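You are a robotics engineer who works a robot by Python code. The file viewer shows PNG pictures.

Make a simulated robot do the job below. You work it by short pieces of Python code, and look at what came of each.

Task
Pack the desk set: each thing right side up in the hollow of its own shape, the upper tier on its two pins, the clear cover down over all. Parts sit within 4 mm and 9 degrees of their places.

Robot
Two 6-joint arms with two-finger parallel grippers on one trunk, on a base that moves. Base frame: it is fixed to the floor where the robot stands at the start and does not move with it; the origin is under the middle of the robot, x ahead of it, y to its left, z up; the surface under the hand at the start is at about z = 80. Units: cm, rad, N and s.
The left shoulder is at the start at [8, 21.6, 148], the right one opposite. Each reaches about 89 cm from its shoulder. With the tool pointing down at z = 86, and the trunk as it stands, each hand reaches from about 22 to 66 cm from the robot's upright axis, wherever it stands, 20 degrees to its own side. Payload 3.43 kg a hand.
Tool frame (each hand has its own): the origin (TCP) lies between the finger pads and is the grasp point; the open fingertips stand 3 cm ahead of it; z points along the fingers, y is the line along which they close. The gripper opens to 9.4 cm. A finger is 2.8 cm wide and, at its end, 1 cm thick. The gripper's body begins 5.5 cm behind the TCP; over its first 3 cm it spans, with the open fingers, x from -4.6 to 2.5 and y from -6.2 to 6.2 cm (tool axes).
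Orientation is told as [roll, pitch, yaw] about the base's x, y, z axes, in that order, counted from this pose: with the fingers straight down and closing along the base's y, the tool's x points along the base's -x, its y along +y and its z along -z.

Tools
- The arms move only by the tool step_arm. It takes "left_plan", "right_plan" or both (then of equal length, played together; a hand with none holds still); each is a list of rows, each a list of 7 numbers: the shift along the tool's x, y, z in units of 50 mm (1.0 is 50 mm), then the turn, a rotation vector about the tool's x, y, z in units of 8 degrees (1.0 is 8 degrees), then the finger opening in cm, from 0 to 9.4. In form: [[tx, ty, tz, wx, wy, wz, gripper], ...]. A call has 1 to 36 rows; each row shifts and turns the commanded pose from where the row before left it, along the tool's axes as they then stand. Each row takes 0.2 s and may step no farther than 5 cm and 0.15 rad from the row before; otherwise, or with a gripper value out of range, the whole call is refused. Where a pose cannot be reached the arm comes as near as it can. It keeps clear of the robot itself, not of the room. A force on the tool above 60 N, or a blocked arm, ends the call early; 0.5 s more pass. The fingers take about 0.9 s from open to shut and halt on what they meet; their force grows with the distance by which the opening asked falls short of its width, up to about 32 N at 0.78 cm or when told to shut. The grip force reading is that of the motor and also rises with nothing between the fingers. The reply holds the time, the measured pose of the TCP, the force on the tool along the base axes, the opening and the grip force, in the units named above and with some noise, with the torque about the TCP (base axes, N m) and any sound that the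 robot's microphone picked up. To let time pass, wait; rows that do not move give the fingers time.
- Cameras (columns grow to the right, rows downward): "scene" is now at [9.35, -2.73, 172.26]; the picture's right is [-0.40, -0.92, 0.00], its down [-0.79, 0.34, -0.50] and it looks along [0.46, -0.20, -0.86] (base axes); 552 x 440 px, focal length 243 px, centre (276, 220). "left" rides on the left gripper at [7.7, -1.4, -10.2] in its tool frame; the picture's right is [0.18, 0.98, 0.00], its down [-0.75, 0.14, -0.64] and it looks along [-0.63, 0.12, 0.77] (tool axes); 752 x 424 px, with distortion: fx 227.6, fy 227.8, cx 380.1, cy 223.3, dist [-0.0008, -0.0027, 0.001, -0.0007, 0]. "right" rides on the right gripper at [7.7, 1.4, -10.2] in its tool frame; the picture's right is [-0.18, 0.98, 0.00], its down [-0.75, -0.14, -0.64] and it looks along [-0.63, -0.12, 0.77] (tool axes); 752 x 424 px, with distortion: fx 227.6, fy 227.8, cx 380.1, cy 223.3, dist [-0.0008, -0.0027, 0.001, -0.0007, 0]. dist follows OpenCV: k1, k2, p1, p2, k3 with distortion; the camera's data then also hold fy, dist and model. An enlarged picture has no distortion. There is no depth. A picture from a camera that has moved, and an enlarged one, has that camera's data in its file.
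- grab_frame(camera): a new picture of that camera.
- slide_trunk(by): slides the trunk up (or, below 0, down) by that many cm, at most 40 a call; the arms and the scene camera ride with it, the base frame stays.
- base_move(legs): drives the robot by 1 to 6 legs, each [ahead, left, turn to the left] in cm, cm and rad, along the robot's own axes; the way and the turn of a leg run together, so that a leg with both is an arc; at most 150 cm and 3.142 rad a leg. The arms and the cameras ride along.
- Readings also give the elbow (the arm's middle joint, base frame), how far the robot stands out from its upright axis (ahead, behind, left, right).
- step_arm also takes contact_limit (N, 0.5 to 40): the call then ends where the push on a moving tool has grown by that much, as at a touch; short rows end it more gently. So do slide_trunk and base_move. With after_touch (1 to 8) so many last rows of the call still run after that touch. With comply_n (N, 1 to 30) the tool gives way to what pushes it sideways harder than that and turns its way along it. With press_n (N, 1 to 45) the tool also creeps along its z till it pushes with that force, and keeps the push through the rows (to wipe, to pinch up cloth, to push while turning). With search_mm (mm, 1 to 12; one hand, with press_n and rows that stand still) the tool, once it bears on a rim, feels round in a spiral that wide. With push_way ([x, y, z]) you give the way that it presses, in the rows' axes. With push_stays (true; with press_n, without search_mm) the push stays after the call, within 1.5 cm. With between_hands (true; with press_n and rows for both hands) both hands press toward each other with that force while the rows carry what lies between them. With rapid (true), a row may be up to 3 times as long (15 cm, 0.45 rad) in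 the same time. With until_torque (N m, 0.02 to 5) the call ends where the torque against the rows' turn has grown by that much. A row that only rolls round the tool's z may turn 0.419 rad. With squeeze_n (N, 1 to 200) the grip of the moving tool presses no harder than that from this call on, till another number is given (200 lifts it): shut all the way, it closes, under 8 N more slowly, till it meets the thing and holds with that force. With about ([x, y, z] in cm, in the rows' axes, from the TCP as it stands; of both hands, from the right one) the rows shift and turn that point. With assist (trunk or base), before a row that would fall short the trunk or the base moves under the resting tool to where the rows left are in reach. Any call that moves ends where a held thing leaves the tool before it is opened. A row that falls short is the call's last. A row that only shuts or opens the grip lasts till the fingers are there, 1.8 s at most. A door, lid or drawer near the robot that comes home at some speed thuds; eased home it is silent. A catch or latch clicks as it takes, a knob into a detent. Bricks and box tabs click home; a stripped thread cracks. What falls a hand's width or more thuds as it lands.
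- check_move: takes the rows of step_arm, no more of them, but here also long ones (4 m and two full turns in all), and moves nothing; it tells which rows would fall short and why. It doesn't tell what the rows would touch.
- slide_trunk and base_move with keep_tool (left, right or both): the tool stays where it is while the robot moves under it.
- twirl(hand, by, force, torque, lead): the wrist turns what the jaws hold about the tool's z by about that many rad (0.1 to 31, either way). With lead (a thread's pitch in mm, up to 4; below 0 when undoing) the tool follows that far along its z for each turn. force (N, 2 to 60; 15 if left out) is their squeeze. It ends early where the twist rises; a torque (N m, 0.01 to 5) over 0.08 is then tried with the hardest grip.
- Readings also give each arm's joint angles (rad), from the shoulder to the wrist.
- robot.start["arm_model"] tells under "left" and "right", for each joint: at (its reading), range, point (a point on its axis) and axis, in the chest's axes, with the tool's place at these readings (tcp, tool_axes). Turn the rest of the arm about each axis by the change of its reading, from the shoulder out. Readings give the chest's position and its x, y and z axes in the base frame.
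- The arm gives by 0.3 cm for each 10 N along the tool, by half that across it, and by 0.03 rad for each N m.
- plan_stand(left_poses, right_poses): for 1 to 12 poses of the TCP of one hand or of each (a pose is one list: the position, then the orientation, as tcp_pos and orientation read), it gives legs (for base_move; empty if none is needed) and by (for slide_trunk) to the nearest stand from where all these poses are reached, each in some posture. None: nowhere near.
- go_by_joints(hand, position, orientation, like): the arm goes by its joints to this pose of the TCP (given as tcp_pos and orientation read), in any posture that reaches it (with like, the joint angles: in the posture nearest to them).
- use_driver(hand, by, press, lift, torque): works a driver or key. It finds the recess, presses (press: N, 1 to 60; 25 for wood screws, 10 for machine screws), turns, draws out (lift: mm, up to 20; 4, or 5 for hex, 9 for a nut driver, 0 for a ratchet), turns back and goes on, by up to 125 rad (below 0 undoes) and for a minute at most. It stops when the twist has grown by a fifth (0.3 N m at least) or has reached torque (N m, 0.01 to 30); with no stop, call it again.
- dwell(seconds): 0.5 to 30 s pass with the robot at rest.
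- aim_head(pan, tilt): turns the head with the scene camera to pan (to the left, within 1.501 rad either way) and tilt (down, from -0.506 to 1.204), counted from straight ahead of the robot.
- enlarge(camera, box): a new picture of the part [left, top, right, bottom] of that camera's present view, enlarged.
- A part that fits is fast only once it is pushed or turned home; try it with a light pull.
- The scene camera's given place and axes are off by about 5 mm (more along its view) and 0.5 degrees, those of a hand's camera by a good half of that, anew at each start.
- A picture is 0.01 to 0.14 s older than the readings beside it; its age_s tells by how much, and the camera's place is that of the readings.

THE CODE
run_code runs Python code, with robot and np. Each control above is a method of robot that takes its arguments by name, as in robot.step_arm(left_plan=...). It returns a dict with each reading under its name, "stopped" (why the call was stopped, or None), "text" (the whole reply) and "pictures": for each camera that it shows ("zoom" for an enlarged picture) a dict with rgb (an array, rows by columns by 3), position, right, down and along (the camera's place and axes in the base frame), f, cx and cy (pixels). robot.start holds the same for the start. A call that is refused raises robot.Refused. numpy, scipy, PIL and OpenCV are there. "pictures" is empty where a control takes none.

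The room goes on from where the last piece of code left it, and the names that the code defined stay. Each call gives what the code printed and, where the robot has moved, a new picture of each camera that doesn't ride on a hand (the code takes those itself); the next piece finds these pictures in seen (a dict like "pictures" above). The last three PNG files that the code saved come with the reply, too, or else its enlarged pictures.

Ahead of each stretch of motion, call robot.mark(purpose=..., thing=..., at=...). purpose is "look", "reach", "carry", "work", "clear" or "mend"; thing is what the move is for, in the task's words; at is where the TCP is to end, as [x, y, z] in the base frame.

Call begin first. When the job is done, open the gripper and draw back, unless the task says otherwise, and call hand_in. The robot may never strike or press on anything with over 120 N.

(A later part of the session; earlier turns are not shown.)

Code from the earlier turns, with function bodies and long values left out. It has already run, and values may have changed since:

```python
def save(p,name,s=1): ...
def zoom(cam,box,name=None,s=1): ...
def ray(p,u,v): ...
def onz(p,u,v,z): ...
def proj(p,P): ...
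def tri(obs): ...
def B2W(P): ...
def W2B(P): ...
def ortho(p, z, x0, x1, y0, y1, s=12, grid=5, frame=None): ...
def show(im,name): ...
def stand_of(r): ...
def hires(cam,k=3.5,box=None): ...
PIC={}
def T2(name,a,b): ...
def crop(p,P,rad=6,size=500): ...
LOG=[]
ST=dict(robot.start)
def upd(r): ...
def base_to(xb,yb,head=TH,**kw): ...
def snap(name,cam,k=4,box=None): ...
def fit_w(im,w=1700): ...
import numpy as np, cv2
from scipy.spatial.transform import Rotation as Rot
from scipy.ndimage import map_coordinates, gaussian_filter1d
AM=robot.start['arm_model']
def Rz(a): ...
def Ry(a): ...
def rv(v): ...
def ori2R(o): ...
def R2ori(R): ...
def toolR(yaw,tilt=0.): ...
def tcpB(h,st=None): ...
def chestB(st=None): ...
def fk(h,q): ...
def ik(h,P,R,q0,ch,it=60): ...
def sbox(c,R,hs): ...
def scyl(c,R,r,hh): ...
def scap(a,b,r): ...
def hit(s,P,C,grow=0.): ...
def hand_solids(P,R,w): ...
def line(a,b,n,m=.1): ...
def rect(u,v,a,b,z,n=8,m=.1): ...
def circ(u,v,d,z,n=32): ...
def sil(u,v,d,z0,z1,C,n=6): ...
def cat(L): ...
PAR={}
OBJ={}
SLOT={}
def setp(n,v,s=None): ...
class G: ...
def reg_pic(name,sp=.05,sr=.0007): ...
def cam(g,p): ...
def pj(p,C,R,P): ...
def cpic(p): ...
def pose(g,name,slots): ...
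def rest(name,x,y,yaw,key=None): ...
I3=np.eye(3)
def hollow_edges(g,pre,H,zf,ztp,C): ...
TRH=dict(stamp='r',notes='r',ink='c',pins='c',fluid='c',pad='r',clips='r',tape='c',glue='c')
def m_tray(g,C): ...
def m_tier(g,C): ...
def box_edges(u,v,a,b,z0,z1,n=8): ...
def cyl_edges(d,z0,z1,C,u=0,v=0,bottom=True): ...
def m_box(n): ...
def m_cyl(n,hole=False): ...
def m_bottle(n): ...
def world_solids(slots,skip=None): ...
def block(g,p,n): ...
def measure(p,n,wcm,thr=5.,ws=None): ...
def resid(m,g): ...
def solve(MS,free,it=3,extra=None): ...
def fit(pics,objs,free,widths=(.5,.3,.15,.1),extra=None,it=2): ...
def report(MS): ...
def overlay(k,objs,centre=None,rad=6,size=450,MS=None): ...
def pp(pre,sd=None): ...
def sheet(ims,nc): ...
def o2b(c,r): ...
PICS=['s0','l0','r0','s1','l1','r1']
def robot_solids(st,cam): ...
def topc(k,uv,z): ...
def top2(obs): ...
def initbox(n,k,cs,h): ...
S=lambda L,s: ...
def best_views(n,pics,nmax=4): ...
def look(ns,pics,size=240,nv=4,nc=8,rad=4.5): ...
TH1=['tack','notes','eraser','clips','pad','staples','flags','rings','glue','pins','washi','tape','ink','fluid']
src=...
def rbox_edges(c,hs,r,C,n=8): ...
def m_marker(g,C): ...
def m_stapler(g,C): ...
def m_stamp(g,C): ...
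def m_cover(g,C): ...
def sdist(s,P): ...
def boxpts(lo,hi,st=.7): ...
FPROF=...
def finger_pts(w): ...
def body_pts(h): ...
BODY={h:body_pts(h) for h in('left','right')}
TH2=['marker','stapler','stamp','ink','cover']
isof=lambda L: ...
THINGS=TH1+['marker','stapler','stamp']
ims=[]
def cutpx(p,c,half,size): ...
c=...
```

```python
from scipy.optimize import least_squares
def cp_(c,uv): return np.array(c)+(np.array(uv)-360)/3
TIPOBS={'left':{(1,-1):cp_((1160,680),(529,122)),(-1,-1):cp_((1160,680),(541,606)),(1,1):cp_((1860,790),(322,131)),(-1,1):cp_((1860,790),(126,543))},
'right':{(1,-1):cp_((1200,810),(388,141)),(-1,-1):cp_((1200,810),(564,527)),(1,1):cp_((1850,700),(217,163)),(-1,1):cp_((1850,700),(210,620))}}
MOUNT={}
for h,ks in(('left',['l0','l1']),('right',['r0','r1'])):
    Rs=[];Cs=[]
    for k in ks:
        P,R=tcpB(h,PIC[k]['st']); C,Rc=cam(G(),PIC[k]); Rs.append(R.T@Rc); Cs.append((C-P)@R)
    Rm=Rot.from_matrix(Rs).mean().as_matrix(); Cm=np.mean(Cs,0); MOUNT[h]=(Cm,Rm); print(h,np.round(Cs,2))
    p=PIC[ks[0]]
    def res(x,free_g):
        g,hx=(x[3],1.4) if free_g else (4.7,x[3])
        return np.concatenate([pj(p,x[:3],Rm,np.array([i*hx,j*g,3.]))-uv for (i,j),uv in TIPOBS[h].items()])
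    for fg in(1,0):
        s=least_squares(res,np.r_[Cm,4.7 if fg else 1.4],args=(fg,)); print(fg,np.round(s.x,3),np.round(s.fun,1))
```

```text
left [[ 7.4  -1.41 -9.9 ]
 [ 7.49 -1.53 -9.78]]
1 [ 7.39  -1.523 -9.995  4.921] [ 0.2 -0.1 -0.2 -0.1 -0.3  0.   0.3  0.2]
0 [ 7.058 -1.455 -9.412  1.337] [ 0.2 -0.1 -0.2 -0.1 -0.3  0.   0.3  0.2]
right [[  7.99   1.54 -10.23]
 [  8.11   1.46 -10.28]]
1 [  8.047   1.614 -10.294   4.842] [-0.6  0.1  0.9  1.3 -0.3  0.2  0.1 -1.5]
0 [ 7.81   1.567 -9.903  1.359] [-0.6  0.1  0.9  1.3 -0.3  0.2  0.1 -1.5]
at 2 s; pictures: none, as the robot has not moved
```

```python
src=r'''
from scipy.interpolate import BSpline
FPROF=np.array([[3.0,1.4,.85],[2.6,1.4,1.05],[1.4,1.4,1.15],[1.2,1.4,1.7],[-1.5,1.45,2.0],[-4,1.5,2.0],[-5.5,1.5,2.0]])
def body_pts(h):
    s=1.4 if h=='right' else -1.4
    t=np.linspace(0,2*np.pi,16,endpoint=False)
    return np.vstack([boxpts([-4.6,-5.0,-8.5],[2.5,5.0,-5.5],1.),boxpts([-4.6,-5.2,-11.5],[3.,5.2,-8.5],1.2),boxpts([4,s-2.6,-13],[10.,s+2.6,-8.4],1.)]+[np.c_[3.8*np.cos(t),3.8*np.sin(t),np.full(16,z)] for z in(-14,-16)]+[np.c_[5.2*np.cos(t),5.2*np.sin(t),np.full(16,z)] for z in(-18.5,-21)])
BODY={h:body_pts(h) for h in('left','right')}
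def hand_solids(P,R,w):
    S=[sbox(P+R@[-1.0,0,-12.7],R,[3.8,6.5,7.4])]
    for s in(-1,1):
        S.append(sbox(P+R@[0,s*(w/2+.6),2.1],R,[1.5,.58,1.05]))
        S.append(sbox(P+R@[0,s*(w/2+.9),-2.1],R,[1.58,1.15,3.5]))
    return S
def obstacles(slots=None,skip=()):
    slots=slots or SLOT; g=G(); out=[('table',sbox([65,3,PAR['zt']-3],I3,[31,50.5,3])),('ltable',sbox([30,95,78.5],I3,[70,41.5,3])),('wall',sbox([101.5,0,100],I3,[5,200,100]))]
    for n in slots:
        if n in skip or slots[n] is None: continue
        P,R=pose(g,n,slots); S=list(OBJ[n](g,np.array([30,0,50.]))[3])
        if n in('tray','tier'): S.append(sbox([0,0,PAR[n+'.t']+PAR[n+'.d']/2],I3,[PAR[n+'.L']/2,PAR[n+'.W']/2,PAR[n+'.d']/2]))
        if n in('marker','stapler'): S=[sbox([0,0,PAR[n+'.h']/2],I3,[PAR[n+'.a']/2,PAR[n+'.b']/2,PAR[n+'.h']/2])]
        for k,c,r,hs in S: out.append((n,(k,P+R@c,R@r,hs)))
    return out
def mind(pts,obs,lim=6):
    best=(lim,'-'); c=pts.mean(0); rad=np.linalg.norm(pts-c,axis=1).max()
    for n,s in obs:
        if sdist(s,c[None])[0]-rad>best[0]: continue
        d=sdist(s,pts).min()
        if d<best[0]: best=(round(float(d),2),n)
    return best
def arm_clear(pts,obs):
    t=np.linspace(0,1,9)[:,None]; P=np.vstack([pts[1]+(pts[3]-pts[1])*t,pts[3]+(pts[5]-pts[3])*t]); d,n=mind(P,obs,30); return round(d-6,1),n
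def chest_at(x,y,z,hd=0): return np.array([x,y,z],float),Rz(hd)
def q_seed(h,P,R,ch):
    cp,cR=ch; w=cR.T@(P-R[:,2]*20.5-cp)-np.array(AM[h]['point'][1]); az=np.arctan2(w[1],w[0]); y=-(cR.T@R)[:,0]; yaw=np.arctan2(y[1],y[0]); d=(yaw-az+np.pi)%(2*np.pi)-np.pi
    s=1 if h=='left' else -1
    return np.array([s*az,.7,0,1.1,0,-1.7,d])
def grasp_pose(n,c,zb,yaw,tilt,low,top=None):
    top=top or PAR[n+'.h']; R=toolR(yaw,tilt)
    X,Z=np.meshgrid(np.linspace(-1.4,1.4,29),np.linspace(0,3,31)); Q=np.c_[X.ravel(),0*X.ravel(),Z.ravel()]@R.T
    zl=Q[:,2].min(); cen=Q[Q[:,2]<=zl+top-low].mean(0)
    return np.array([c[0]-cen[0],c[1]-cen[1],zb+low-zl]),R
def hollow(n,slots=None):
    slots=slots or SLOT; par='tray' if n in TRH else 'tier'; P,R=pose(G(),par,slots)
    return par,P+R@[PAR[f'{par}.{n}.u'],PAR[f'{par}.{n}.v'],PAR[par+'.t']],np.degrees(np.arctan2(R[1,0],R[0,0]))
def put_in(n,slots,yaw=0,key=None):
    par='tray' if n in TRH else 'tier'; key=key or n+'@in'
    for k,v in dict(x=PAR[f'{par}.{n}.u'],y=PAR[f'{par}.{n}.v'],z=0,rx=0,ry=0,yaw=yaw).items(): setp(f'{key}.{k}',v)
    slots[n]=('in',key,par)
def try_pose(h,n,P,R,w,ch,obs):
    q,e,mg,pts=ik(h,P,R,q_seed(h,P,R,ch),ch); wr=np.linalg.norm(pts[5]-pts[1])
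    ob=[o for o in obs if o[0]!=n]; ob2=[o for o in ob if not(o[0] in('table','tray','tier') and o[1][0]=='b')]
    return f"{'OK ' if e<.02 else 'NO '} ext {wr:.1f} mg {mg.min():.2f}(j{mg.argmin()}) fing {mind(finger_pts(w+.35)@R.T+P,ob2)} body {mind(BODY[h]@R.T+P,ob)} arm {arm_clear(pts,obs)}"
'''
open('lib4.py','w').write(src); exec(src)
for k in PIC: PIC[k]['rob']=robot_solids(PIC[k]['st'],PIC[k]['cam'])
setp('tier.stapler.a',6.4);setp('tier.stapler.b',2.46);setp('tier.eraser.a',4.16);setp('tier.eraser.b',1.96)
def test_plan(plan):
    sl=dict(SLOT)
    for n,h,ch,y1,y2,tilt,low,w in plan:
        c,Rr=pose(G(),n,sl); P,R=grasp_pose(n,c,c[2],y1,tilt,low,{'fluid':3.1,'ink':2.9,'stamp':2.1}.get(n)); ch1,ch2=ch if isinstance(ch,list) else (ch,ch)
        print(f'{n:8s}{h[0]} pick ',try_pose(h,n,P,R,w+1.2,ch1,obstacles(sl)))
        par,c2,_=hollow(n,sl); P2,R2=grasp_pose(n,c2,c2[2],y2,tilt,low,{'fluid':3.1,'ink':2.9,'stamp':2.1}.get(n))
        put_in(n,sl,0,n+'@tmp')
        print(f'          place',try_pose(h,n,P2,R2,w+.6,ch2,obstacles(sl)))
A=chest_at(13.9,-2,148); A2=chest_at(13.9,-2,126); Bq=chest_at(13.9,7,126)
plan=[('pins','left',A,-50,-45,15,1.4,4.5),('notes','left',A,-28.6,-4.9,0,2.2,4.8),('clips','left',A,74.4,-4.9,0,1.3,3.2),('fluid','left',A,0,0,0,1.8,2.6),
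('flags','right',A,-13.3,-1.1,12,.85,5.8),('tack','right',A,-1.4,-1.1,12,.85,3.9),('rings','right',A,40,30,20,.85,2.9),('staples','right',A2,54,88.9,10,.85,2.6),
('stamp','right',[A2,Bq],27.7,-4.9,30,1.,2.2),
('eraser','left',Bq,0,-91.1,27,.8,1.8),('pad','left',Bq,-30.6,-94.9,10,1,7),('washi','left',Bq,20,-65,10,.9,3.5),('glue','left',Bq,-18,-30,25,2,3.2),('marker','left',Bq,-68.5,-91.1,0,.9,2.2),
('tape','left',Bq,0,-45,18,.9,5.2),('ink','left',Bq,13,0,27,1.3,3.7),('stapler','left',Bq,-1.1,-91.1,23,1.1,2.2)]
test_plan(plan)
```

```text
pins    l pick  OK  ext 63.9 mg 0.91(j5) fing (0.9, 'tack') body (0.56, 'cover') arm (10.6, 'cover')
          place OK  ext 60.0 mg 0.63(j5) fing (6, '-') body (5.21, 'tray') arm (14.4, 'tray')
notes   l pick  OK  ext 61.4 mg 0.57(j5) fing (3.2, 'ltable') body (6, '-') arm (15.7, 'tray')
          place OK  ext 65.1 mg 0.66(j5) fing (4.15, 'tray') body (4.48, 'tray') arm (14.4, 'tray')
clips   l pick  OK  ext 54.7 mg 0.51(j5) fing (3.57, 'ltable') body (6, '-') arm (16.1, 'clips')
          place OK  ext 56.0 mg 0.50(j5) fing (2.37, 'tray') body (4.51, 'tray') arm (13.8, 'tray')
fluid   l pick  OK  ext 47.1 mg 0.53(j5) fing (4.12, 'tray') body (2.55, 'tray') arm (12.2, 'tray')
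          place OK  ext 59.2 mg 0.53(j5) fing (0.97, 'pins') body (6, '-') arm (14.4, 'fluid')
flags   r pick  OK  ext 59.8 mg 0.78(j5) fing (2.7, 'cover') body (1.26, 'cover') arm (10.7, 'cover')
          place OK  ext 53.5 mg 0.70(j5) fing (4.3, 'tier') body (6, '-') arm (15.9, 'tier')
tack    r pick  OK  ext 62.2 mg 0.81(j5) fing (2.18, 'cover') body (0.71, 'cover') arm (9.8, 'cover')
          place OK  ext 51.9 mg 0.72(j5) fing (4.9, 'tier') body (6, '-') arm (15.9, 'tier')
rings   r pick  OK  ext 65.1 mg 0.81(j3) fing (1.77, 'staples') body (6, '-') arm (13.8, 'cover')
          place OK  ext 48.2 mg 0.76(j3) fing (1.54, 'tack') body (5.04, 'tier') arm (15.0, 'tier')
staples r pick  OK  ext 62.3 mg 0.37(j5) fing (4.22, 'pad') body (4.55, 'tray') arm (11.2, 'cover')
          place NO  ext 42.2 mg 0.00(j5) fing (1.52, 'tier') body (5.92, 'tier') arm (4.2, 'table')
stamp   r pick  OK  ext 65.2 mg 0.69(j5) fing (1.63, 'cover') body (0.91, 'cover') arm (7.5, 'cover')
          place OK  ext 67.7 mg 0.47(j3) fing (0.55, 'notes') body (3.72, 'fluid') arm (11.6, 'tray')
eraser  l pick  OK  ext 27.5 mg 0.03(j3) fing (6, '-') body (6, '-') arm (14.7, 'table')
          place OK  ext 66.6 mg 0.64(j3) fing (1.76, 'flags') body (4.72, 'tier') arm (12.9, 'tier')
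pad     l pick  OK  ext 64.1 mg 0.44(j5) fing (3.55, 'glue') body (6, '-') arm (8.8, 'tray')
          place NO  ext 45.8 mg 0.00(j5) fing (2.26, 'notes') body (4.65, 'fluid') arm (4.7, 'tray')
washi   l pick  OK  ext 53.8 mg 0.17(j5) fing (4.42, 'ltable') body (5.63, 'stamp') arm (5.2, 'tray')
          place OK  ext 53.8 mg 0.16(j5) fing (1.35, 'rings') body (6, '-') arm (8.9, 'table')
glue    l pick  OK  ext 66.2 mg 0.69(j3) fing (2.71, 'wall') body (2.82, 'wall') arm (8.4, 'wall')
          place OK  ext 31.9 mg 0.17(j3) fing (-0.09, 'tray') body (2.33, 'tray') arm (9.4, 'table')
marker  l pick  OK  ext 67.7 mg 0.46(j3) fing (2.3, 'ink') body (4.95, 'ink') arm (6.3, 'wall')
          place OK  ext 64.7 mg 0.28(j5) fing (1.66, 'tier') body (5.88, 'tier') arm (15.5, 'tier')
tape    l pick  OK  ext 64.2 mg 0.60(j5) fing (3.3, 'stapler') body (3.88, 'tray') arm (8.1, 'wall')
          place OK  ext 35.5 mg 0.00(j5) fing (0.21, 'clips') body (4.8, 'tray') arm (7.2, 'table')
ink     l pick  OK  ext 65.3 mg 0.79(j3) fing (1.03, 'stapler') body (2.46, 'tray') arm (8.5, 'wall')
          place OK  ext 45.3 mg 0.36(j5) fing (-0.03, 'notes') body (4.09, 'glue') arm (3.5, 'tray')
stapler l pick  OK  ext 64.0 mg 0.68(j5) fing (4.56, 'wall') body (2.25, 'tray') arm (9.1, 'wall')
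          place OK  ext 64.8 mg 0.65(j0) fing (2.45, 'eraser') body (5.48, 'tier') arm (14.4, 'tier')
at 2 s; pictures: none, as the robot has not moved
```

```python
src=r'''
def yt(R):
    y=R[:,1]; yaw=np.degrees(np.arctan2(-y[0],y[1])); z=Rz(-np.radians(yaw))@R[:,2]; return yaw,np.degrees(np.arctan2(z[0],-z[2]))
def sm(x): x=np.clip(x,0,1); return x*x*(3-2*x)
def traj(P0,R0,via,P1,R1,w0,w1,rot=(0,1),wf=(0,1),vmax=4.2,wmax=.125,acc=1.3,v0=None,vend=1.0,slow=2.0,bump=0.,yawsign=None,deg=2):
    C=np.array([P0]+list(via)+[P1],float); k=min(deg,len(C)-1)
    kn=np.r_[[0]*k,np.linspace(0,1,len(C)-k+1),[1]*k]; u=np.linspace(0,1,801); P=BSpline(kn,C,k)(u)
    s=np.r_[0,np.cumsum(np.linalg.norm(np.diff(P,axis=0),axis=1))]; L=s[-1]; f=s/L if L>.3 else u
    y0,t0=yt(R0); y1,t1=yt(R1); dy=(y1-y0+180)%360-180
    if yawsign and dy*yawsign<0: dy+=360*yawsign
    e0=Rot.from_matrix(toolR(y0,t0).T@R0).as_rotvec(); e1=Rot.from_matrix(toolR(y1,t1).T@R1).as_rotvec()
    def Rat(x):
        a=sm((x-rot[0])/(rot[1]-rot[0])); b=np.sin(np.pi*np.clip((x-rot[0])/(rot[1]-rot[0]),0,1))**2
        return toolR(y0+dy*a,t0+(t1-t0)*a+bump*b)@rv(e0*(1-a)+e1*a)
    Rs=np.array([Rat(x) for x in f]); dth=np.linalg.norm(Rot.from_matrix(np.einsum('nji,njk->nik',Rs[:-1],Rs[1:])).as_rotvec(),axis=1)
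    ds=np.maximum(np.hypot(np.diff(s),dth*vmax/wmax),1e-7); S=np.r_[0,np.cumsum(ds)]
    v=np.full(len(S),float(vmax))
    v=np.where(L-s<slow,np.minimum(v,vend),v)
    if v0: v=np.where(s<1.2,np.minimum(v,v0),v)
    T=np.diff(P,axis=0)/ds[:,None]; kap=np.r_[0,np.linalg.norm(np.diff(T,axis=0),axis=1)/ds[1:],0]; v=np.minimum(v,np.sqrt(1.6*acc/np.maximum(gaussian_filter1d(kap,6),1e-6)))
    v[0]=v[-1]=0.15
    for i in range(1,len(v)): v[i]=min(v[i],np.sqrt(v[i-1]**2+2*acc*ds[i-1]))
    for i in range(len(v)-2,-1,-1): v[i]=min(v[i],np.sqrt(v[i+1]**2+2*acc*ds[i]))
    t=np.r_[0,np.cumsum(ds/((v[1:]+v[:-1])/2))]; n=max(1,int(np.ceil(t[-1]))); out=[]
    for j in range(1,n+1):
        i=np.interp(t[-1]*j/n,t,np.arange(len(t))); x=np.interp(i,np.arange(len(f)),f)
        out.append((np.array([np.interp(i,np.arange(len(P)),P[:,a]) for a in range(3)]),Rat(x),w0+(w1-w0)*float(np.clip((x-wf[0])/(wf[1]-wf[0]),0,1))))
    out[-1]=(np.array(P1,float),R1,w1)
    return out
def rows_of(h,tr):
    P,R,_=CMD[h]; rows=[]
    for p,r,w in tr:
        rows.append([float(x) for x in np.r_[R.T@(p-P)/5,Rot.from_matrix(R.T@r).as_rotvec()/np.radians(8),w]]); P,R=p,r
    return rows
def held_pts(n):
    g=G(); S=OBJ[n](g,np.array([30,0,50.]))[3]; out=[]
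    if n in('marker','stapler'): S=[sbox([0,0,PAR[n+'.h']/2],I3,[PAR[n+'.a']/2,PAR[n+'.b']/2,PAR[n+'.h']/2])]
    for k,c,R,hs in S:
        if k=='b': out.append(boxpts(-hs,hs,1.)@R.T+c)
        else: out+= [circ(0,0,2*hs[0],z,20)[0]@R.T+c for z in(-hs[2],0,hs[2])]
    return np.vstack(out)
def check(h,tr,skip=(),held=None,ch=None,verbose=False,q0=None,remote=True):
    ch=ch or chestB(); q=np.array(ST[h+'_joint angles'] if q0 is None else q0); obs=obstacles(skip=tuple(skip)+((held[0],) if held else ()))
    o='right' if h=='left' else 'left'; c0=chestB(); op=fk(o,ST[o+'_joint angles'])[2]@c0[1].T+c0[0]; oP,oR=tcpB(o)
    oth=[('arm',scap(op[1],op[3],6)),('arm',scap(op[3],op[5],5.2)),('arm',scap(op[5],oP-oR[:,2]*10,4.5)),('arm',sbox(oP+oR@[2.5,0,-5],oR,[7.5,6.2,8]))]
    rec=[]
    for i,(P,R,w) in enumerate(tr):
        P=P+OFF[h]; q,e,mg,pts=ik(h,P,R,q,ch); w=max(w,held[3]) if held else w
        bp=BODY[h]@R.T+P; fp=finger_pts(w+.35)@R.T+P
        r=dict(ik=(round(-e,2),'-'),mg=(round(mg.min(),2),'j%d'%mg.argmin()),ext=(round(68.2-np.linalg.norm(pts[5]-pts[1]),1),'-'),fing=mind(fp,obs),body=mind(bp,obs),arm=arm_clear(pts,obs),other=min(mind(np.vstack([bp,fp]),oth,30),arm_clear(pts,oth)))
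        if held: r['held']=mind((held[4]@held[2].T+held[1])@R.T+P,obs)
        rec.append(r)
        if verbose: print(i,np.round(P,1),np.round(yt(R)),round(w,1),' '.join(f'{k}={v[0]}{v[1][:5]}' for k,v in r.items()))
    print(len(tr),'rows;',' | '.join(f"{k} {min((r[k][0],i) for i,r in enumerate(rec))[0]} {min(r[k] for r in rec)[1]}@{min((r[k][0],i) for i,r in enumerate(rec))[1]}" for k in rec[0]))
    if held: print('  held:',[r['held'][0] for r in rec])
    if remote: print('  ',robot.check_move(**{h+'_plan':rows_of(h,tr)[:36]})['text'][:500])
    return q
def brief(r,h):
    P,R=tcpB(h); print(f"t={r['t']} stopped={r['stopped']} tcp={np.round(P,2)} cmd={np.round(CMD[h][0],2)} yt={np.round(yt(R),2)} F={r[h+'_ft_force']} w={r[h+'_width']} g={r[h+'_grasp_force']} chest={r['chest position'][2]}")
    ex=[l for l in r['text'].split('\n') if not l.startswith(('t:','left_','right_','trunk travel','robot x','stands out','chest ','head pan'))]
    if ex: print('  ',ex)
def run(h,tr,**kw):
    r=upd(robot.step_arm(**{h+'_plan':rows_of(h,tr)},**kw)); CMD[h]=tr[-1]; brief(r,h); return r
def mark(p,thing,P): robot.mark(purpose=p,thing=thing,at=[round(float(v),2) for v in B2W(P)])
NAME=dict(pins='push pins',notes='notes block',clips='mini clips box',fluid='fluid bottle',flags='page flags box',tack='tack box',rings='rings tub',staples='staples box',stamp='rubber stamp',eraser='eraser',pad='stamp pad',washi='pink tape roll',glue='glue pot',marker='highlighter',tape='yellow tape roll',ink='ink bottle',stapler='stapler',tier='upper tier',cover='clear cover')
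NP=[2]
def shot(h,k=3.5,box=None):
    name=h[0]+str(NP[0]); NP[0]+=1
    p=snap(name,h,k,box or ([0,0,752,300] if h!='scene' else None)); p['st']={k:v for k,v in ST.items() if k not in('pictures','text','arm_model')}
    reg_pic(name,.15,.002); p['cmd']={a:b for a,b in CMD.items()}
    return name
def tool_of(k,h=None):
    p=PIC[k]; C,R=cam(G(),p); Cm,Rm=MOUNT[p['cam']]; Rt=R@Rm.T; return C-Rt@Cm,Rt
def locate(k,objs=None,widths=(.45,.3,.15,.08,.06),also=None):
    p=PIC[k]; objs=objs or [n for n in p['slots'] if p['slots'][n] is not None]
    MS,sd=fit([k],objs,lambda n:n.startswith(f'pic.{k}.') or (also is not None and also(n)),widths)
    report(MS); return MS,sd
def rerr(Ra,Rb): return np.round(np.degrees(Rot.from_matrix(Ra@Rb.T).as_rotvec()),2)
'''
open('lib5.py','w').write(src); exec(src)
def pp(pre,sd=None): print(pre,{k[len(pre):]:(round(float(v),3) if not sd or k not in sd else f'{v:.3f}~{sd[k]:.3f}') for k,v in PAR.items() if k.startswith(pre)})
MOUNT['left']=(np.array([7.39,-1.523,-9.995]),MOUNT['left'][1]); MOUNT['right']=(np.array([8.047,1.614,-10.294]),MOUNT['right'][1])
CMD={};OFF={}
for h,k in(('left','l1'),('right','r1')):
    P,R=tool_of(k); P2,R2=tcpB(h); print(h,np.round(P,2),np.round(P2,2),yt(R),yt(R2))
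    CMD[h]=((P+P2)/2,toolR(0.19,0),9.4); OFF[h]=np.zeros(3)
ch=chestB()
for y in(-60,-50,-40,-30):
  for t in (15,22):
    c=pose(G(),'pins',SLOT)[0]; P,R=grasp_pose('pins',c,c[2],y,t,1.4); print(y,t,try_pose('left','pins',P,R,5.7,ch,obstacles()))
```

```text
left [ 69.28  17.03 104.12] [ 69.37  17.03 104.33] (np.float64(0.20138589433280485), np.float64(-0.020958948016701402)) (np.float64(0.1718873385392513), np.float64(-0.057295779513082325))
right [ 69.14 -26.66 104.26] [ 69.21 -26.51 104.28] (np.float64(0.19144547561034586), np.float64(-0.13185689611523363)) (np.float64(0.2292977095731601), np.float64(-0.11459167361726534))
-60 15 OK  ext 64.2 mg 0.89(j3) fing (1.05, 'cover') body (0.52, 'cover') arm (10.2, 'cover')
-60 22 OK  ext 63.1 mg 0.98(j5) fing (1.1, 'cover') body (1.07, 'cover') arm (10.4, 'cover')
-50 15 OK  ext 63.9 mg 0.91(j5) fing (0.9, 'tack') body (0.56, 'cover') arm (10.7, 'cover')
-50 22 OK  ext 62.6 mg 1.00(j5) fing (0.99, 'tack') body (1.24, 'cover') arm (11.1, 'cover')
-40 15 OK  ext 63.8 mg 0.92(j5) fing (0.58, 'tack') body (0.73, 'cover') arm (11.1, 'cover')
-40 22 OK  ext 62.4 mg 1.02(j5) fing (0.65, 'tack') body (1.55, 'cover') arm (11.7, 'cover')
-30 15 OK  ext 63.8 mg 0.92(j5) fing (0.39, 'tack') body (1.08, 'cover') arm (11.4, 'cover')
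-30 22 OK  ext 62.4 mg 1.02(j5) fing (0.43, 'tack') body (2.01, 'cover') arm (12.3, 'cover')
at 2 s; pictures: none, as the robot has not moved
```

```python
TOP={'fluid':3.1,'ink':2.9,'stamp':2.1}
def gpose(n,yaw,tilt,low,top=None):
    c=pose(G(),n,SLOT)[0]; return grasp_pose(n,c,c[2],yaw,tilt,low,top or TOP.get(n))
UP=np.array([0,0,1.])
h='left'; n='pins'; GR=dict(yaw=-50,tilt=20,low=1.4)
Pg,Rg=gpose(n,**GR); Pp=Pg+UP*2.8
P0,R0,w0=CMD[h]
tr=traj(P0,R0,[Pp+[0,1.5,9]],Pp,Rg,w0,5.4,rot=(0,.85),wf=(0,.6),vend=2)
check(h,tr,verbose=True)
```

```text
0 [ 69.2  16.3 104. ] [0. 0.] 9.2 ik=-0.0- mg=0.04j5 ext=15.2- fing=6- body=6- arm=21.3wall other=24-
1 [ 68.9  14.5 103.5] [-1.  0.] 8.9 ik=-0.0- mg=0.06j5 ext=15.3- fing=6- body=6- arm=21.8wall other=24-
2 [ 68.5  12.  102.9] [-4.  2.] 8.4 ik=-0.0- mg=0.09j5 ext=15.4- fing=6- body=6- arm=22.6wall other=24-
3 [ 68.1   9.5 102.1] [-9.  4.] 7.8 ik=-0.0- mg=0.14j5 ext=15.6- fing=6- body=6- arm=22.9tray other=23.64arm
4 [ 67.8   7.3 101.4] [-15.   6.] 7.4 ik=-0.0- mg=0.2j5 ext=15.8- fing=6- body=6- arm=23.0tray other=21.68arm
5 [ 67.4   5.3 100.6] [-20.   8.] 6.9 ik=-0.0- mg=0.25j5 ext=15.8- fing=6- body=6- arm=23.0tray other=19.58arm
6 [67.1  3.3 99.9] [-26.  10.] 6.5 ik=-0.0- mg=0.31j5 ext=15.7- fing=6- body=6- arm=23.0tray other=17.62arm
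7 [66.8  1.4 99.1] [-31.  13.] 6.1 ik=-0.0- mg=0.37j5 ext=15.5- fing=6- body=6- arm=23.0tray other=15.73arm
8 [66.5 -0.6 98.2] [-37.  15.] 5.6 ik=-0.0- mg=0.44j5 ext=15.0- fing=6- body=6- arm=22.9cover other=13.89arm
9 [66.2 -2.7 97. ] [-42.  17.] 5.4 ik=-0.0- mg=0.51j5 ext=14.3- fing=4.66cover body=6- arm=21.5cover other=12.01arm
10 [65.8 -5.1 95.6] [-47.  19.] 5.4 ik=-0.0- mg=0.59j5 ext=13.1- fing=2.17cover body=6- arm=19.8cover other=9.92arm
11 [65.4 -7.8 93.3] [-50.  20.] 5.4 ik=-0.0- mg=0.69j5 ext=11.1- fing=1.29cover body=6- arm=17.5cover other=7.51arm
12 [65.2 -9.7 91. ] [-50.  20.] 5.4 ik=-0.0- mg=0.78j5 ext=9.1- fing=1.36cover body=5.52cover arm=15.3cover other=6.28arm
13 [ 65.1 -10.4  89.3] [-50.  20.] 5.4 ik=-0.0- mg=0.84j5 ext=7.7- fing=1.47cover body=4.08cover arm=13.9cover other=5.96arm
14 [ 65.1 -10.6  88.5] [-50.  20.] 5.4 ik=-0.0- mg=0.87j5 ext=7.1- fing=1.49cover body=3.43cover arm=13.2cover other=6.0arm
15 rows; ik -0.0 -@0 | mg 0.04 j5@0 | ext 7.1 -@14 | fing 1.29 cover@11 | body 3.43 cover@14 | arm 13.2 cover@14 | other 5.96 arm@13
   every row is in reach
at 2 s; pictures: scene
```

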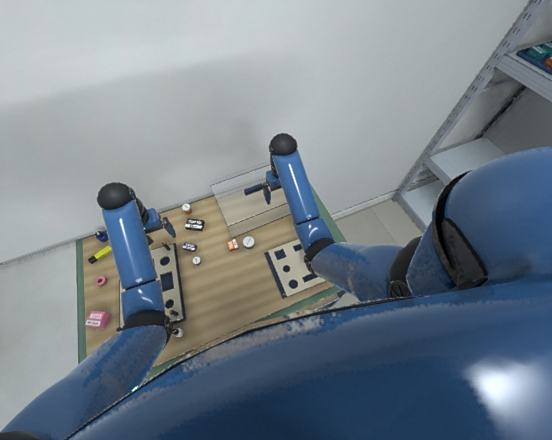

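```python
tr=traj(P0,R0,[Pp+[-2.5,1.5,8]],Pp,Rg,w0,5.4,rot=(0,.85),wf=(0,.6),vend=2)
check(h,tr,remote=False)
mark('reach',NAME[n],Pg)
r=run(h,tr)
k=shot(h); MS,sd=locate(k)
P,R=tool_of(k); print('actual',np.round(P,2),np.round(yt(R),2),'act-cmd',np.round(P-CMD[h][0],2),rerr(R,CMD[h][1])); pp(f'pic.{k}.')
show(overlay(k,[m['n'] for m in MS],None,size=1800),'a.png')
```

```text
15 rows; ik -0.0 -@0 | mg 0.04 j5@0 | ext 7.1 -@14 | fing 1.49 cover@14 | body 3.43 cover@14 | arm 13.2 cover@14 | other 5.98 arm@13
t=6.0 stopped=None tcp=[ 64.77 -10.49  88.55] cmd=[ 65.07 -10.59  88.5 ] yt=[-49.64  20.17] F=[0.1, 0.2, 0.2] w=5.37 g=0.1 chest=148.0
   ["left joints allow a turn about the tool's z of: [2.618, -3.316]"]
l2:tier 206/286 0.43; l2:tack 48/48 0.26; l2:pad 34/38 0.42; l2:flags 6/6 0.18; l2:glue 37/38 0.44; l2:cover 22/30 1.81
actual [ 64.85 -10.7   88.52] [-49.77  20.1 ] act-cmd [-0.21 -0.11  0.03] [-0.14  0.02  0.23]
pic.l2. {'0': -0.279, '1': 0.113, '2': 0.074, '3': -0.001, '4': 0.002, '5': 0.0}
at 6 s; pictures: scene, a.png
```

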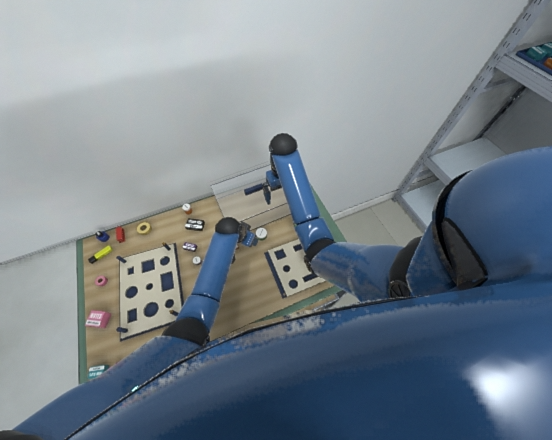

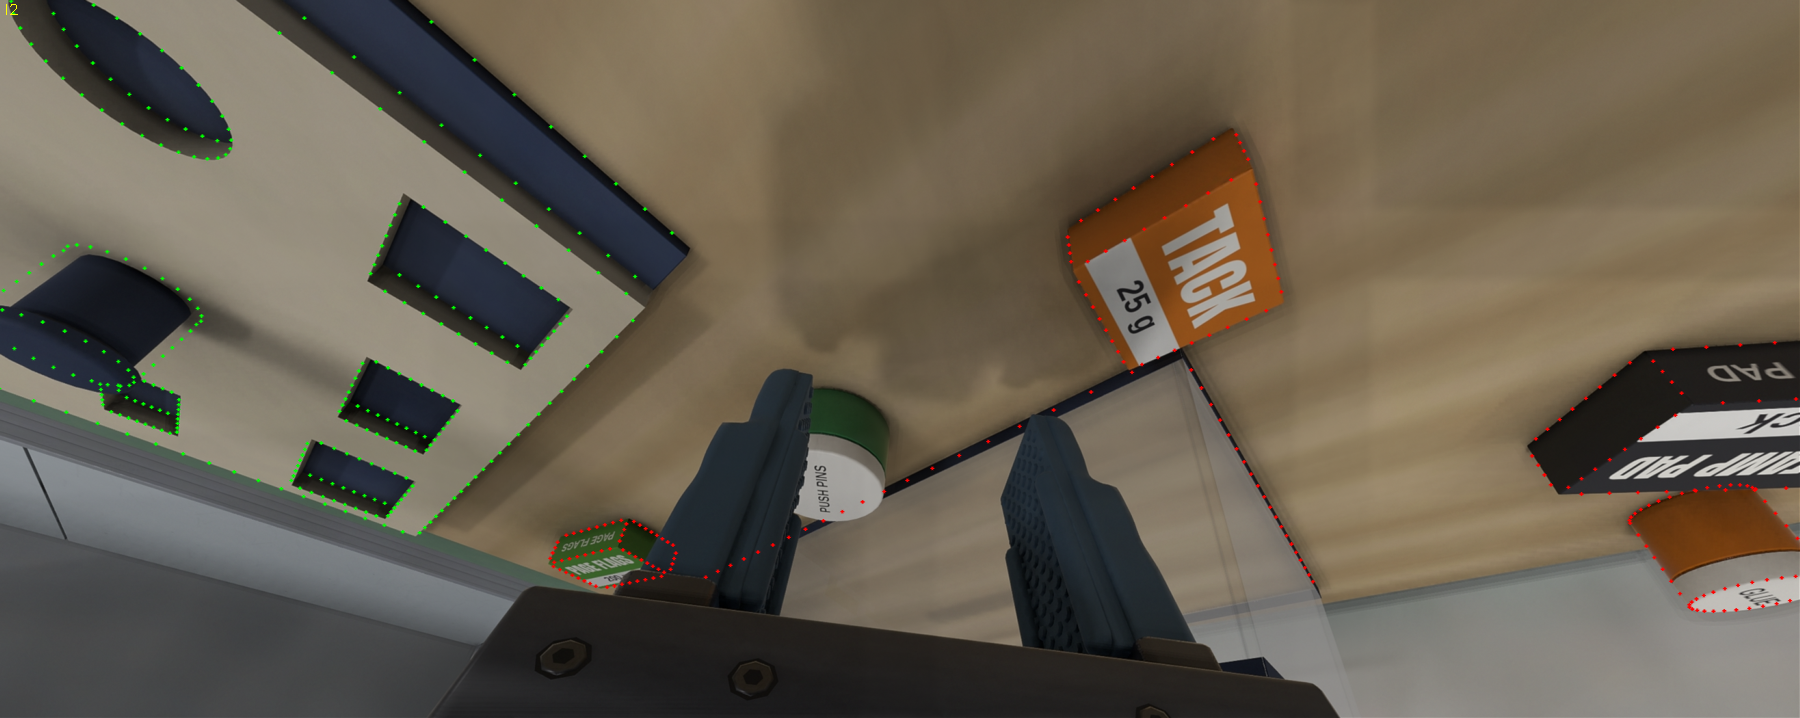

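```python
print(LOG[-1]['text'])
ks=shot('scene',6,[70,155,350,350])
MS,sd=locate(ks)
show(overlay(ks,list(SLOT),None,size=1700),'a.png')
print(top2([(k,(838*2632/1800,484*2632/1800))]) if False else topc(k,(836*PIC[k]['rgb'].shape[1]/1800,484*PIC[k]['rgb'].shape[1]/1800),83.9))
```

```text
t: 6.0
left_tcp_pos: [55.57, -34.88, 88.55]
left_orientation: [-0.001, -0.352, -1.266]
left_ft_force: [0.1, 0.2, 0.2]
left_moment: [-0.02, 0.01, 0.01]
left_width: 5.37
left_grasp_force: 0.1
left_joint angles: [-0.574, 0.302, 0.0, 1.175, 0.113, -1.145, -0.328]
left_elbow: [35.54, -2.25, 114.63]
right_tcp_pos: [53.37, -51.28, 104.39]
right_orientation: [-0.001, 0.001, -0.396]
right_ft_force: [0.2, 0.2, -0.9]
right_moment: [0.04, -0.02, -0.01]
right_width: 9.4
right_grasp_force: 0.1
right_joint angles: [0.066, 0.37, 0.0, 1.613, 0.0, -1.984, -0.066]
right_elbow: [25.74, -37.81, 115.6]
left joints allow a turn about the tool's z of: [2.618, -3.316]
trunk travel left (down, up): [-81.1, 2.9]
robot x, y, heading: [11.95, -7.13, -0.394]
stands out: [59.7, 39.8, 35.6, 38.3]
chest position: [12.08, -7.36, 148.0]
chest axes: [[0.9225, -0.3859, -0.0001], [0.3859, 0.9225, 0.0], [0.0001, -0.0001, 1.0]]
head pan, tilt: [-0.408, 1.044]
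s3:tray 668/680 0.12; s3:tier 251/255 0.13; s3:notes 60/60 0.15; s3:pad 57/60 0.21; s3:staples 57/60 0.16; s3:rings 11/11 0.15; s3:glue 60/62 0.14; s3:washi 92/94 0.11; s3:tape 91/93 0.11; s3:ink 72/74 0.26; s3:marker 49/50 0.20; s3:stapler 80/84 0.21; s3:cover 67/67 0.38
[ 67.29013109 -16.77375397  83.9       ]
at 6 s; pictures: a.png
```

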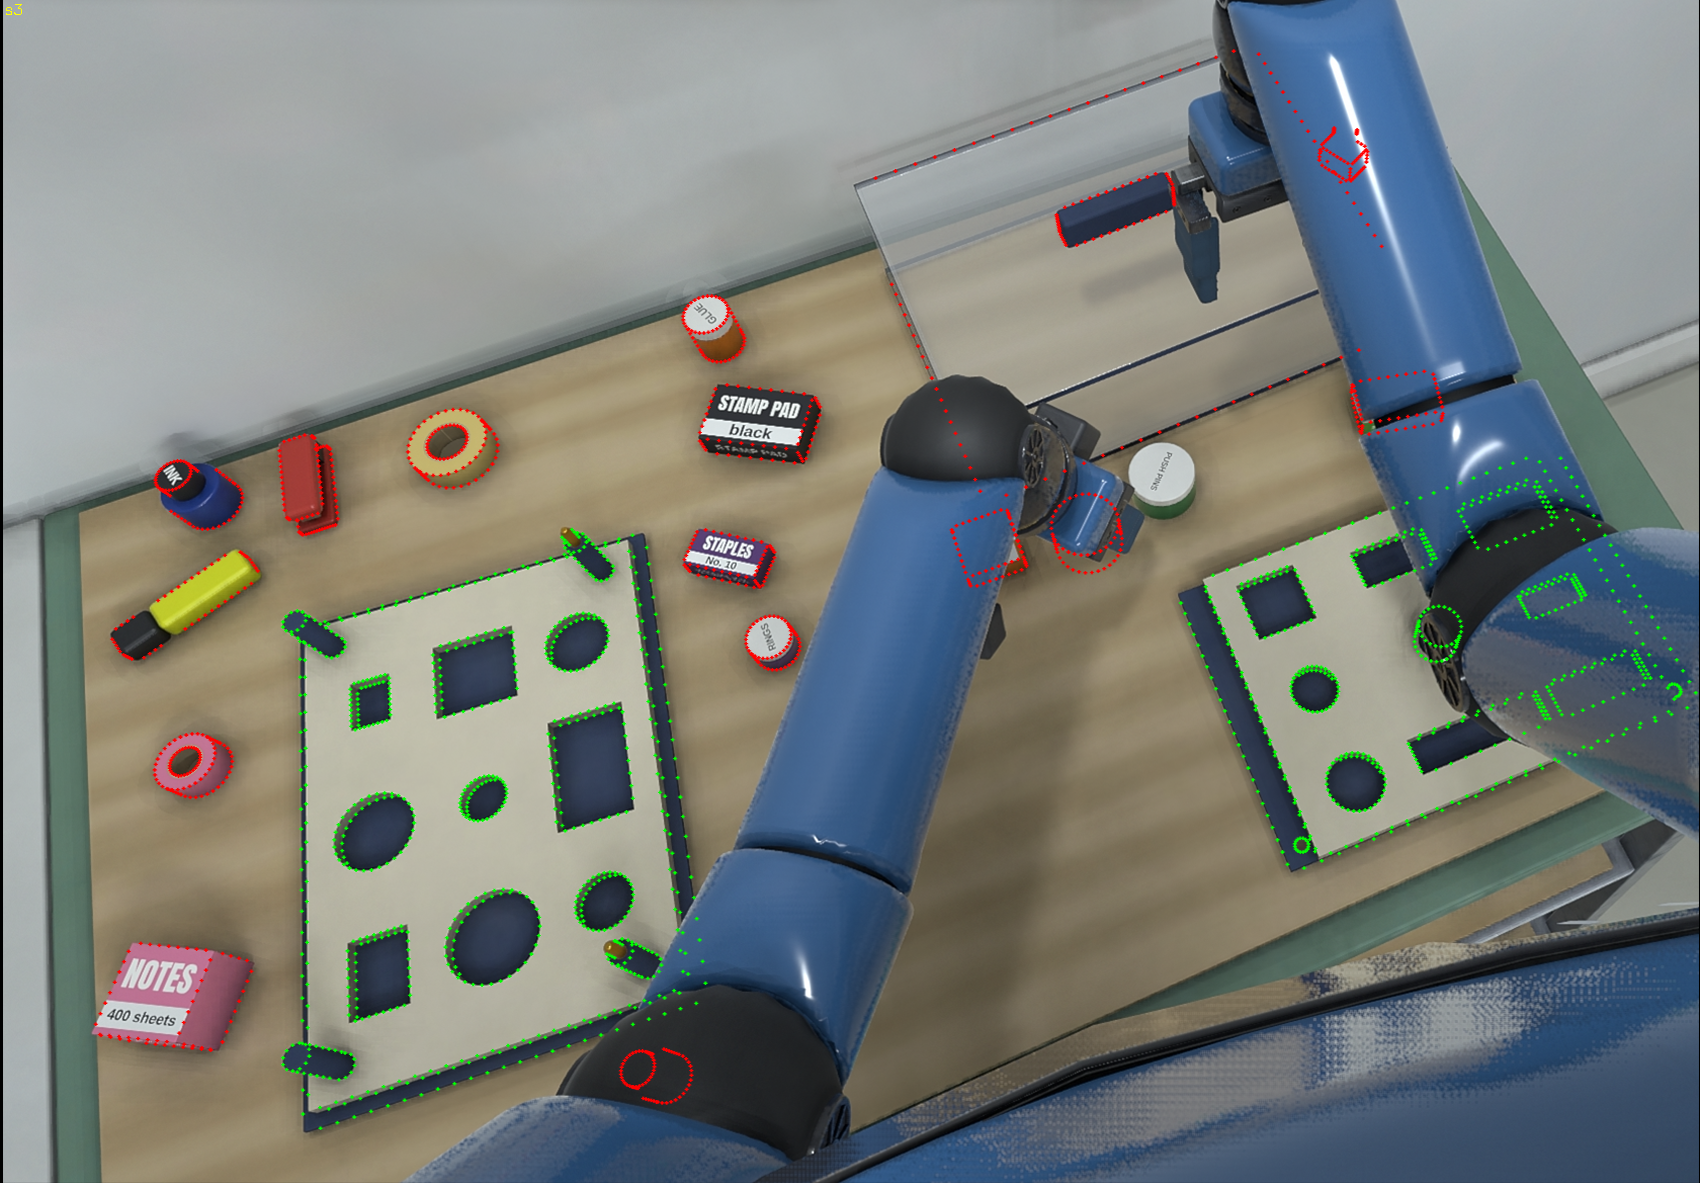

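```python
rest('pins',67.3,-16.8,0,'pins@1')
for kk in(k,ks): PIC[kk]['slots']=dict(SLOT)
MS,sd=fit([k,ks],['pins'],lambda x:x.startswith('pins@1'),(.3,.15,.08)); report(MS); pp('pins@1',sd)
ch=chestB()
for y in(-45,-35,-25,-15):
  for t in (20,25,29):
    P,R=gpose('pins',y,t,1.4); print(y,t,try_pose('left','pins',P,R,5.7,ch,obstacles()))
show(np.hstack([overlay(k,['pins'],np.array([67.3,-16.8,82.5]),5,600),overlay(k,['tier'],np.array([49.5,-29.2,83.5]),5,600)]),'a.png')
```

```text
l2:pins 9/36 2.26; s3:pins 19/32 1.28
pins@1 {'.x': '67.260~0.034', '.y': '-16.978~0.038', '.yaw': '-0.029~10.000'}
-45 20 OK  ext 66.5 mg 0.66(j3) fing (0.0, 'cover') body (0.46, 'cover') arm (10.3, 'cover')
-45 25 OK  ext 65.6 mg 0.76(j3) fing (0.06, 'cover') body (0.69, 'cover') arm (10.5, 'cover')
-45 29 OK  ext 65.0 mg 0.81(j3) fing (0.1, 'cover') body (0.97, 'cover') arm (10.6, 'cover')
-35 20 OK  ext 66.5 mg 0.66(j3) fing (0.48, 'cover') body (0.62, 'cover') arm (10.8, 'cover')
-35 25 OK  ext 65.6 mg 0.76(j3) fing (0.46, 'cover') body (1.02, 'cover') arm (11.2, 'cover')
-35 29 OK  ext 65.0 mg 0.82(j3) fing (0.41, 'cover') body (1.33, 'cover') arm (11.5, 'cover')
-25 20 OK  ext 66.6 mg 0.64(j3) fing (0.92, 'cover') body (0.83, 'cover') arm (11.3, 'cover')
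-25 25 OK  ext 65.8 mg 0.74(j3) fing (0.87, 'cover') body (1.37, 'cover') arm (11.8, 'cover')
-25 29 OK  ext 65.3 mg 0.79(j3) fing (0.81, 'cover') body (1.82, 'cover') arm (12.3, 'cover')
-15 20 OK  ext 67.0 mg 0.59(j3) fing (1.43, 'cover') body (1.26, 'cover') arm (11.6, 'cover')
-15 25 OK  ext 66.2 mg 0.69(j3) fing (1.37, 'cover') body (1.96, 'cover') arm (12.3, 'cover')
-15 29 OK  ext 65.8 mg 0.74(j3) fing (1.32, 'cover') body (2.49, 'cover') arm (12.8, 'cover')
at 6 s; pictures: a.png
```

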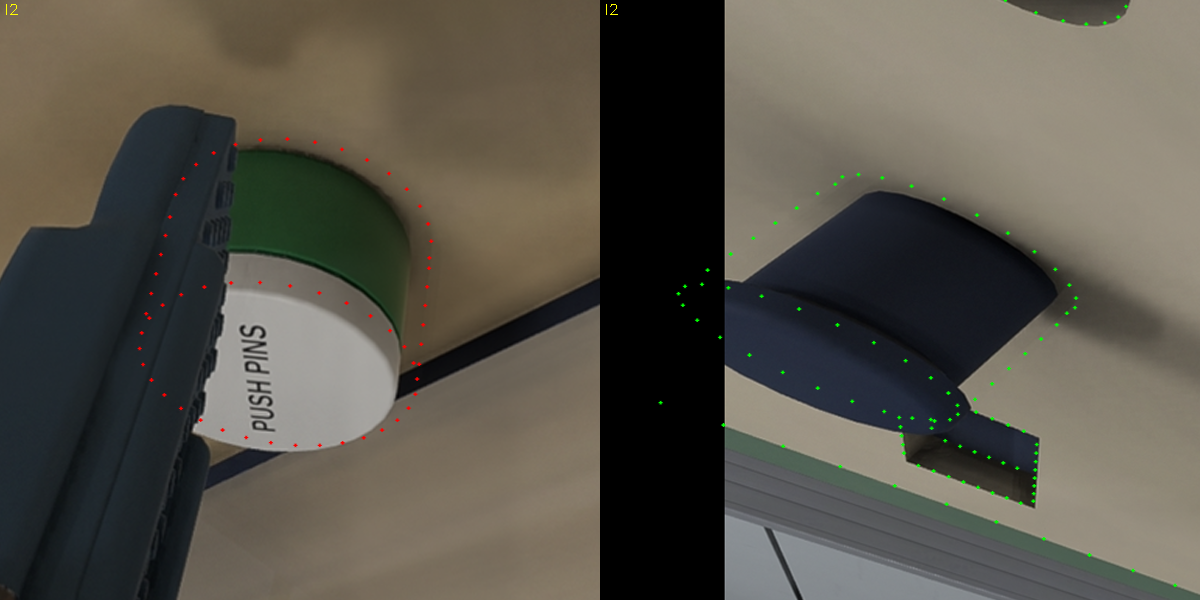

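```python
PAR['pins@1.x']=67.2;PAR['pins@1.y']=-17.4
MS,sd=fit([k,ks],['pins'],lambda x:x.startswith('pins@1'),(.5,.3,.15,.08)); report(MS); pp('pins@1',sd)
for y in(-30,-20,-10):
  for t in (22,26):
    P,R=gpose('pins',y,t,1.4); print(y,t,try_pose('left','pins',P,R,5.7,ch,obstacles()))
show(np.hstack([overlay(k,['pins'],np.array([67.3,-16.8,82.5]),5,600),overlay(ks,['pins'],np.array([67.3,-16.8,82.5]),5,600)]),'a.png')
```

```text
l2:pins 32/33 0.53; s3:pins 28/35 1.47
pins@1 {'.x': '67.162~0.015', '.y': '-17.373~0.014', '.yaw': '-0.532~10.000'}
-30 22 OK  ext 66.3 mg 0.68(j3) fing (0.79, 'cover') body (0.94, 'cover') arm (11.3, 'cover')
-30 26 OK  ext 65.6 mg 0.76(j3) fing (0.76, 'cover') body (1.33, 'cover') arm (11.7, 'cover')
-20 22 OK  ext 66.6 mg 0.64(j3) fing (1.26, 'cover') body (1.34, 'cover') arm (11.8, 'cover')
-20 26 OK  ext 66.0 mg 0.72(j3) fing (1.22, 'cover') body (1.87, 'cover') arm (12.3, 'cover')
-10 22 OK  ext 67.1 mg 0.57(j3) fing (1.81, 'cover') body (1.98, 'cover') arm (12.1, 'cover')
-10 26 OK  ext 66.6 mg 0.64(j3) fing (1.77, 'cover') body (2.57, 'cover') arm (12.7, 'cover')
at 6 s; pictures: a.png
```

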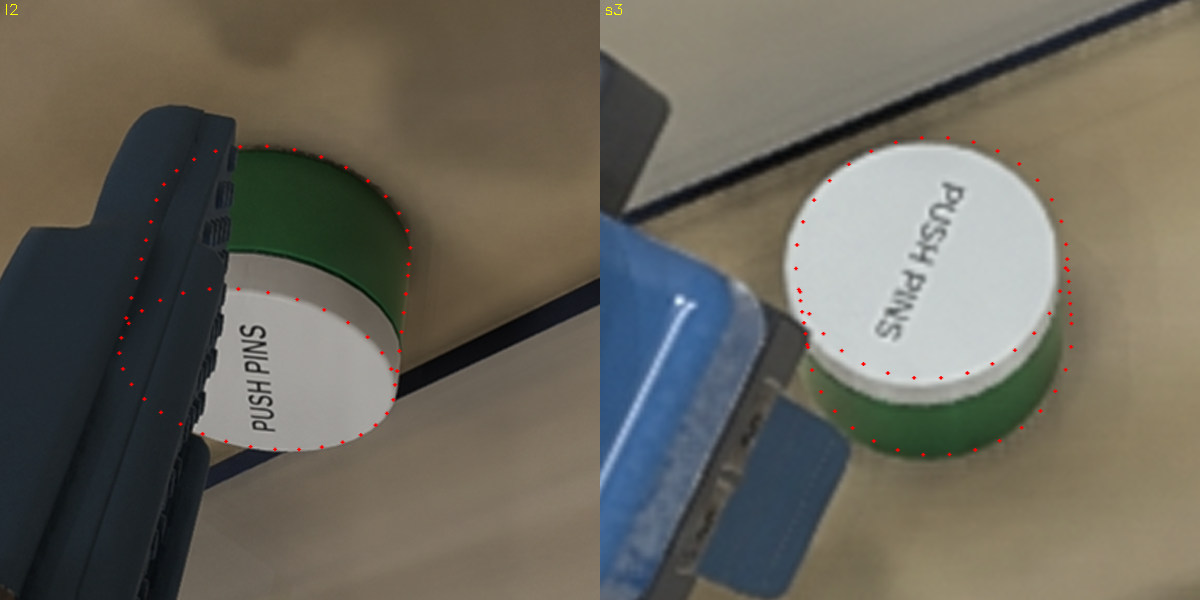

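```python
s=open('lib2.py').read()
s=s.replace("S.append(scyl([ku,kv,(t+d+kh)/2],I3,kd/2,(kh-t-d)/2))","sd_,kt=g('tier.ks'),g('tier.kt'); S+=[scyl([ku,kv,(t+d+kh)/2],I3,sd_/2,(kh-t-d)/2),scyl([ku,kv,kh-kt/2],I3,kd/2,kt/2)]")
s=s.replace("new+=[circ(ku,kv,kd,kh,24),circ(ku,kv,kd,t+d,24),sil(ku,kv,kd,t+d,kh,C)]","new+=[circ(ku,kv,kd,kh,24),circ(ku,kv,sd_,t+d,24),sil(ku,kv,sd_,t+d,kh-kt,C)]")
i=s.index('def m_tier'); j=s.index('def box_edges'); exec(s[i:j]); OBJ['tier']=m_tier
setp('tier.ks',2.15);setp('tier.kt',.3,.02);setp('tier.ku',0,.01);setp('tier.kv',0,.01);setp('tier.kh',3.9);setp('tier.kd',2.7)
PICS+= [k,ks]
MS,sd=fit([k,ks,'s0','s1'],['tier'],lambda x:x.startswith(('tier.k','tier.eraser','tier.stapler')),(.3,.2,.1))
ALL=THINGS+['tray','tier','cover']
nofit=('ink.h1','fluid.h1')
MS,sd=fit(PICS,ALL,lambda x:x not in nofit,widths=(.2,.12,.07))
report([m for m in MS if m['p']['name'] in(k,ks)]); pp('pins@1');pp('tier.k');pp('tier.eraser');pp('tier.stapler');pp('cam.');pp(f'pic.{k}');pp('zt'); pp('cover')
P,R=tool_of(k); print('actual',np.round(P,2),np.round(yt(R),2),'act-cmd',np.round(P-CMD[h][0],2),rerr(R,CMD[h][1]))
show(np.hstack([overlay(k,['pins'],np.array([67.3,-16.8,82.5]),5,600),overlay(ks,['pins'],np.array([67.3,-16.8,82.5]),5,600),overlay(k,['tier'],np.array([49.5,-29.2,83.5]),5,600)]),'a.png')
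```

```text
l2:tack 48/48 0.21; l2:pad 34/38 0.39; l2:flags 5/5 0.12; l2:glue 37/38 0.53; l2:pins 31/33 0.34; l2:tier 233/274 0.15; l2:cover 20/26 0.57; s3:notes 60/60 0.15; s3:pad 57/60 0.17; s3:staples 57/60 0.14; s3:rings 14/14 0.15; s3:glue 60/62 0.14; s3:pins 30/35 1.53; s3:washi 92/94 0.10; s3:tape 91/93 0.11; s3:ink 73/74 0.22; s3:marker 49/50 0.12; s3:stapler 81/84 0.16; s3:tray 681/691 0.10; s3:tier 286/289 0.18; s3:cover 68/68 0.29
pins@1 {'.x': 67.256, '.y': -17.36, '.yaw': -0.438}
tier.k {'d': 3.849, 'h': 4.004, 'u': 0.005, 'v': 0.011, 's': 2.19, 't': 0.3}
tier.eraser {'.u': 8.503, '.v': 0.016, '.a': 4.168, '.b': 1.977}
tier.stapler {'.u': 8.5, '.v': -6.4, '.a': 6.4, '.b': 2.46}
cam. {'left.0': -0.243, 'left.1': 0.13, 'left.2': 0.48, 'left.3': 0.003, 'left.4': 0.0, 'left.5': -0.001, 'right.0': 0.136, 'right.1': -0.125, 'right.2': -0.173, 'right.3': 0.002, 'right.4': -0.0, 'right.5': 0.003, 'scene.0': 0.065, 'scene.1': -0.032, 'scene.2': -0.704, 'scene.3': -0.002, 'scene.4': 0.001, 'scene.5': 0.001}
pic.l2 {'.0': -0.102, '.1': 0.018, '.2': 0.028, '.3': -0.001, '.4': 0.001, '.5': -0.0}
zt {'': 80.953}
cover {'@0.x': 82.421, '@0.y': -20.376, '@0.yaw': -87.769, '.a': 30.543, '.b': 21.404, '.h': 10.679, '.ha': 7.937, '.hb': 1.531, '.hh': 2.586, '.r': 0.179}
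actual [ 64.96 -10.69  88.48] [-49.84  20.08] act-cmd [-0.11 -0.1  -0.02] [-0.13  0.03  0.16]
at 6 s; pictures: a.png
```

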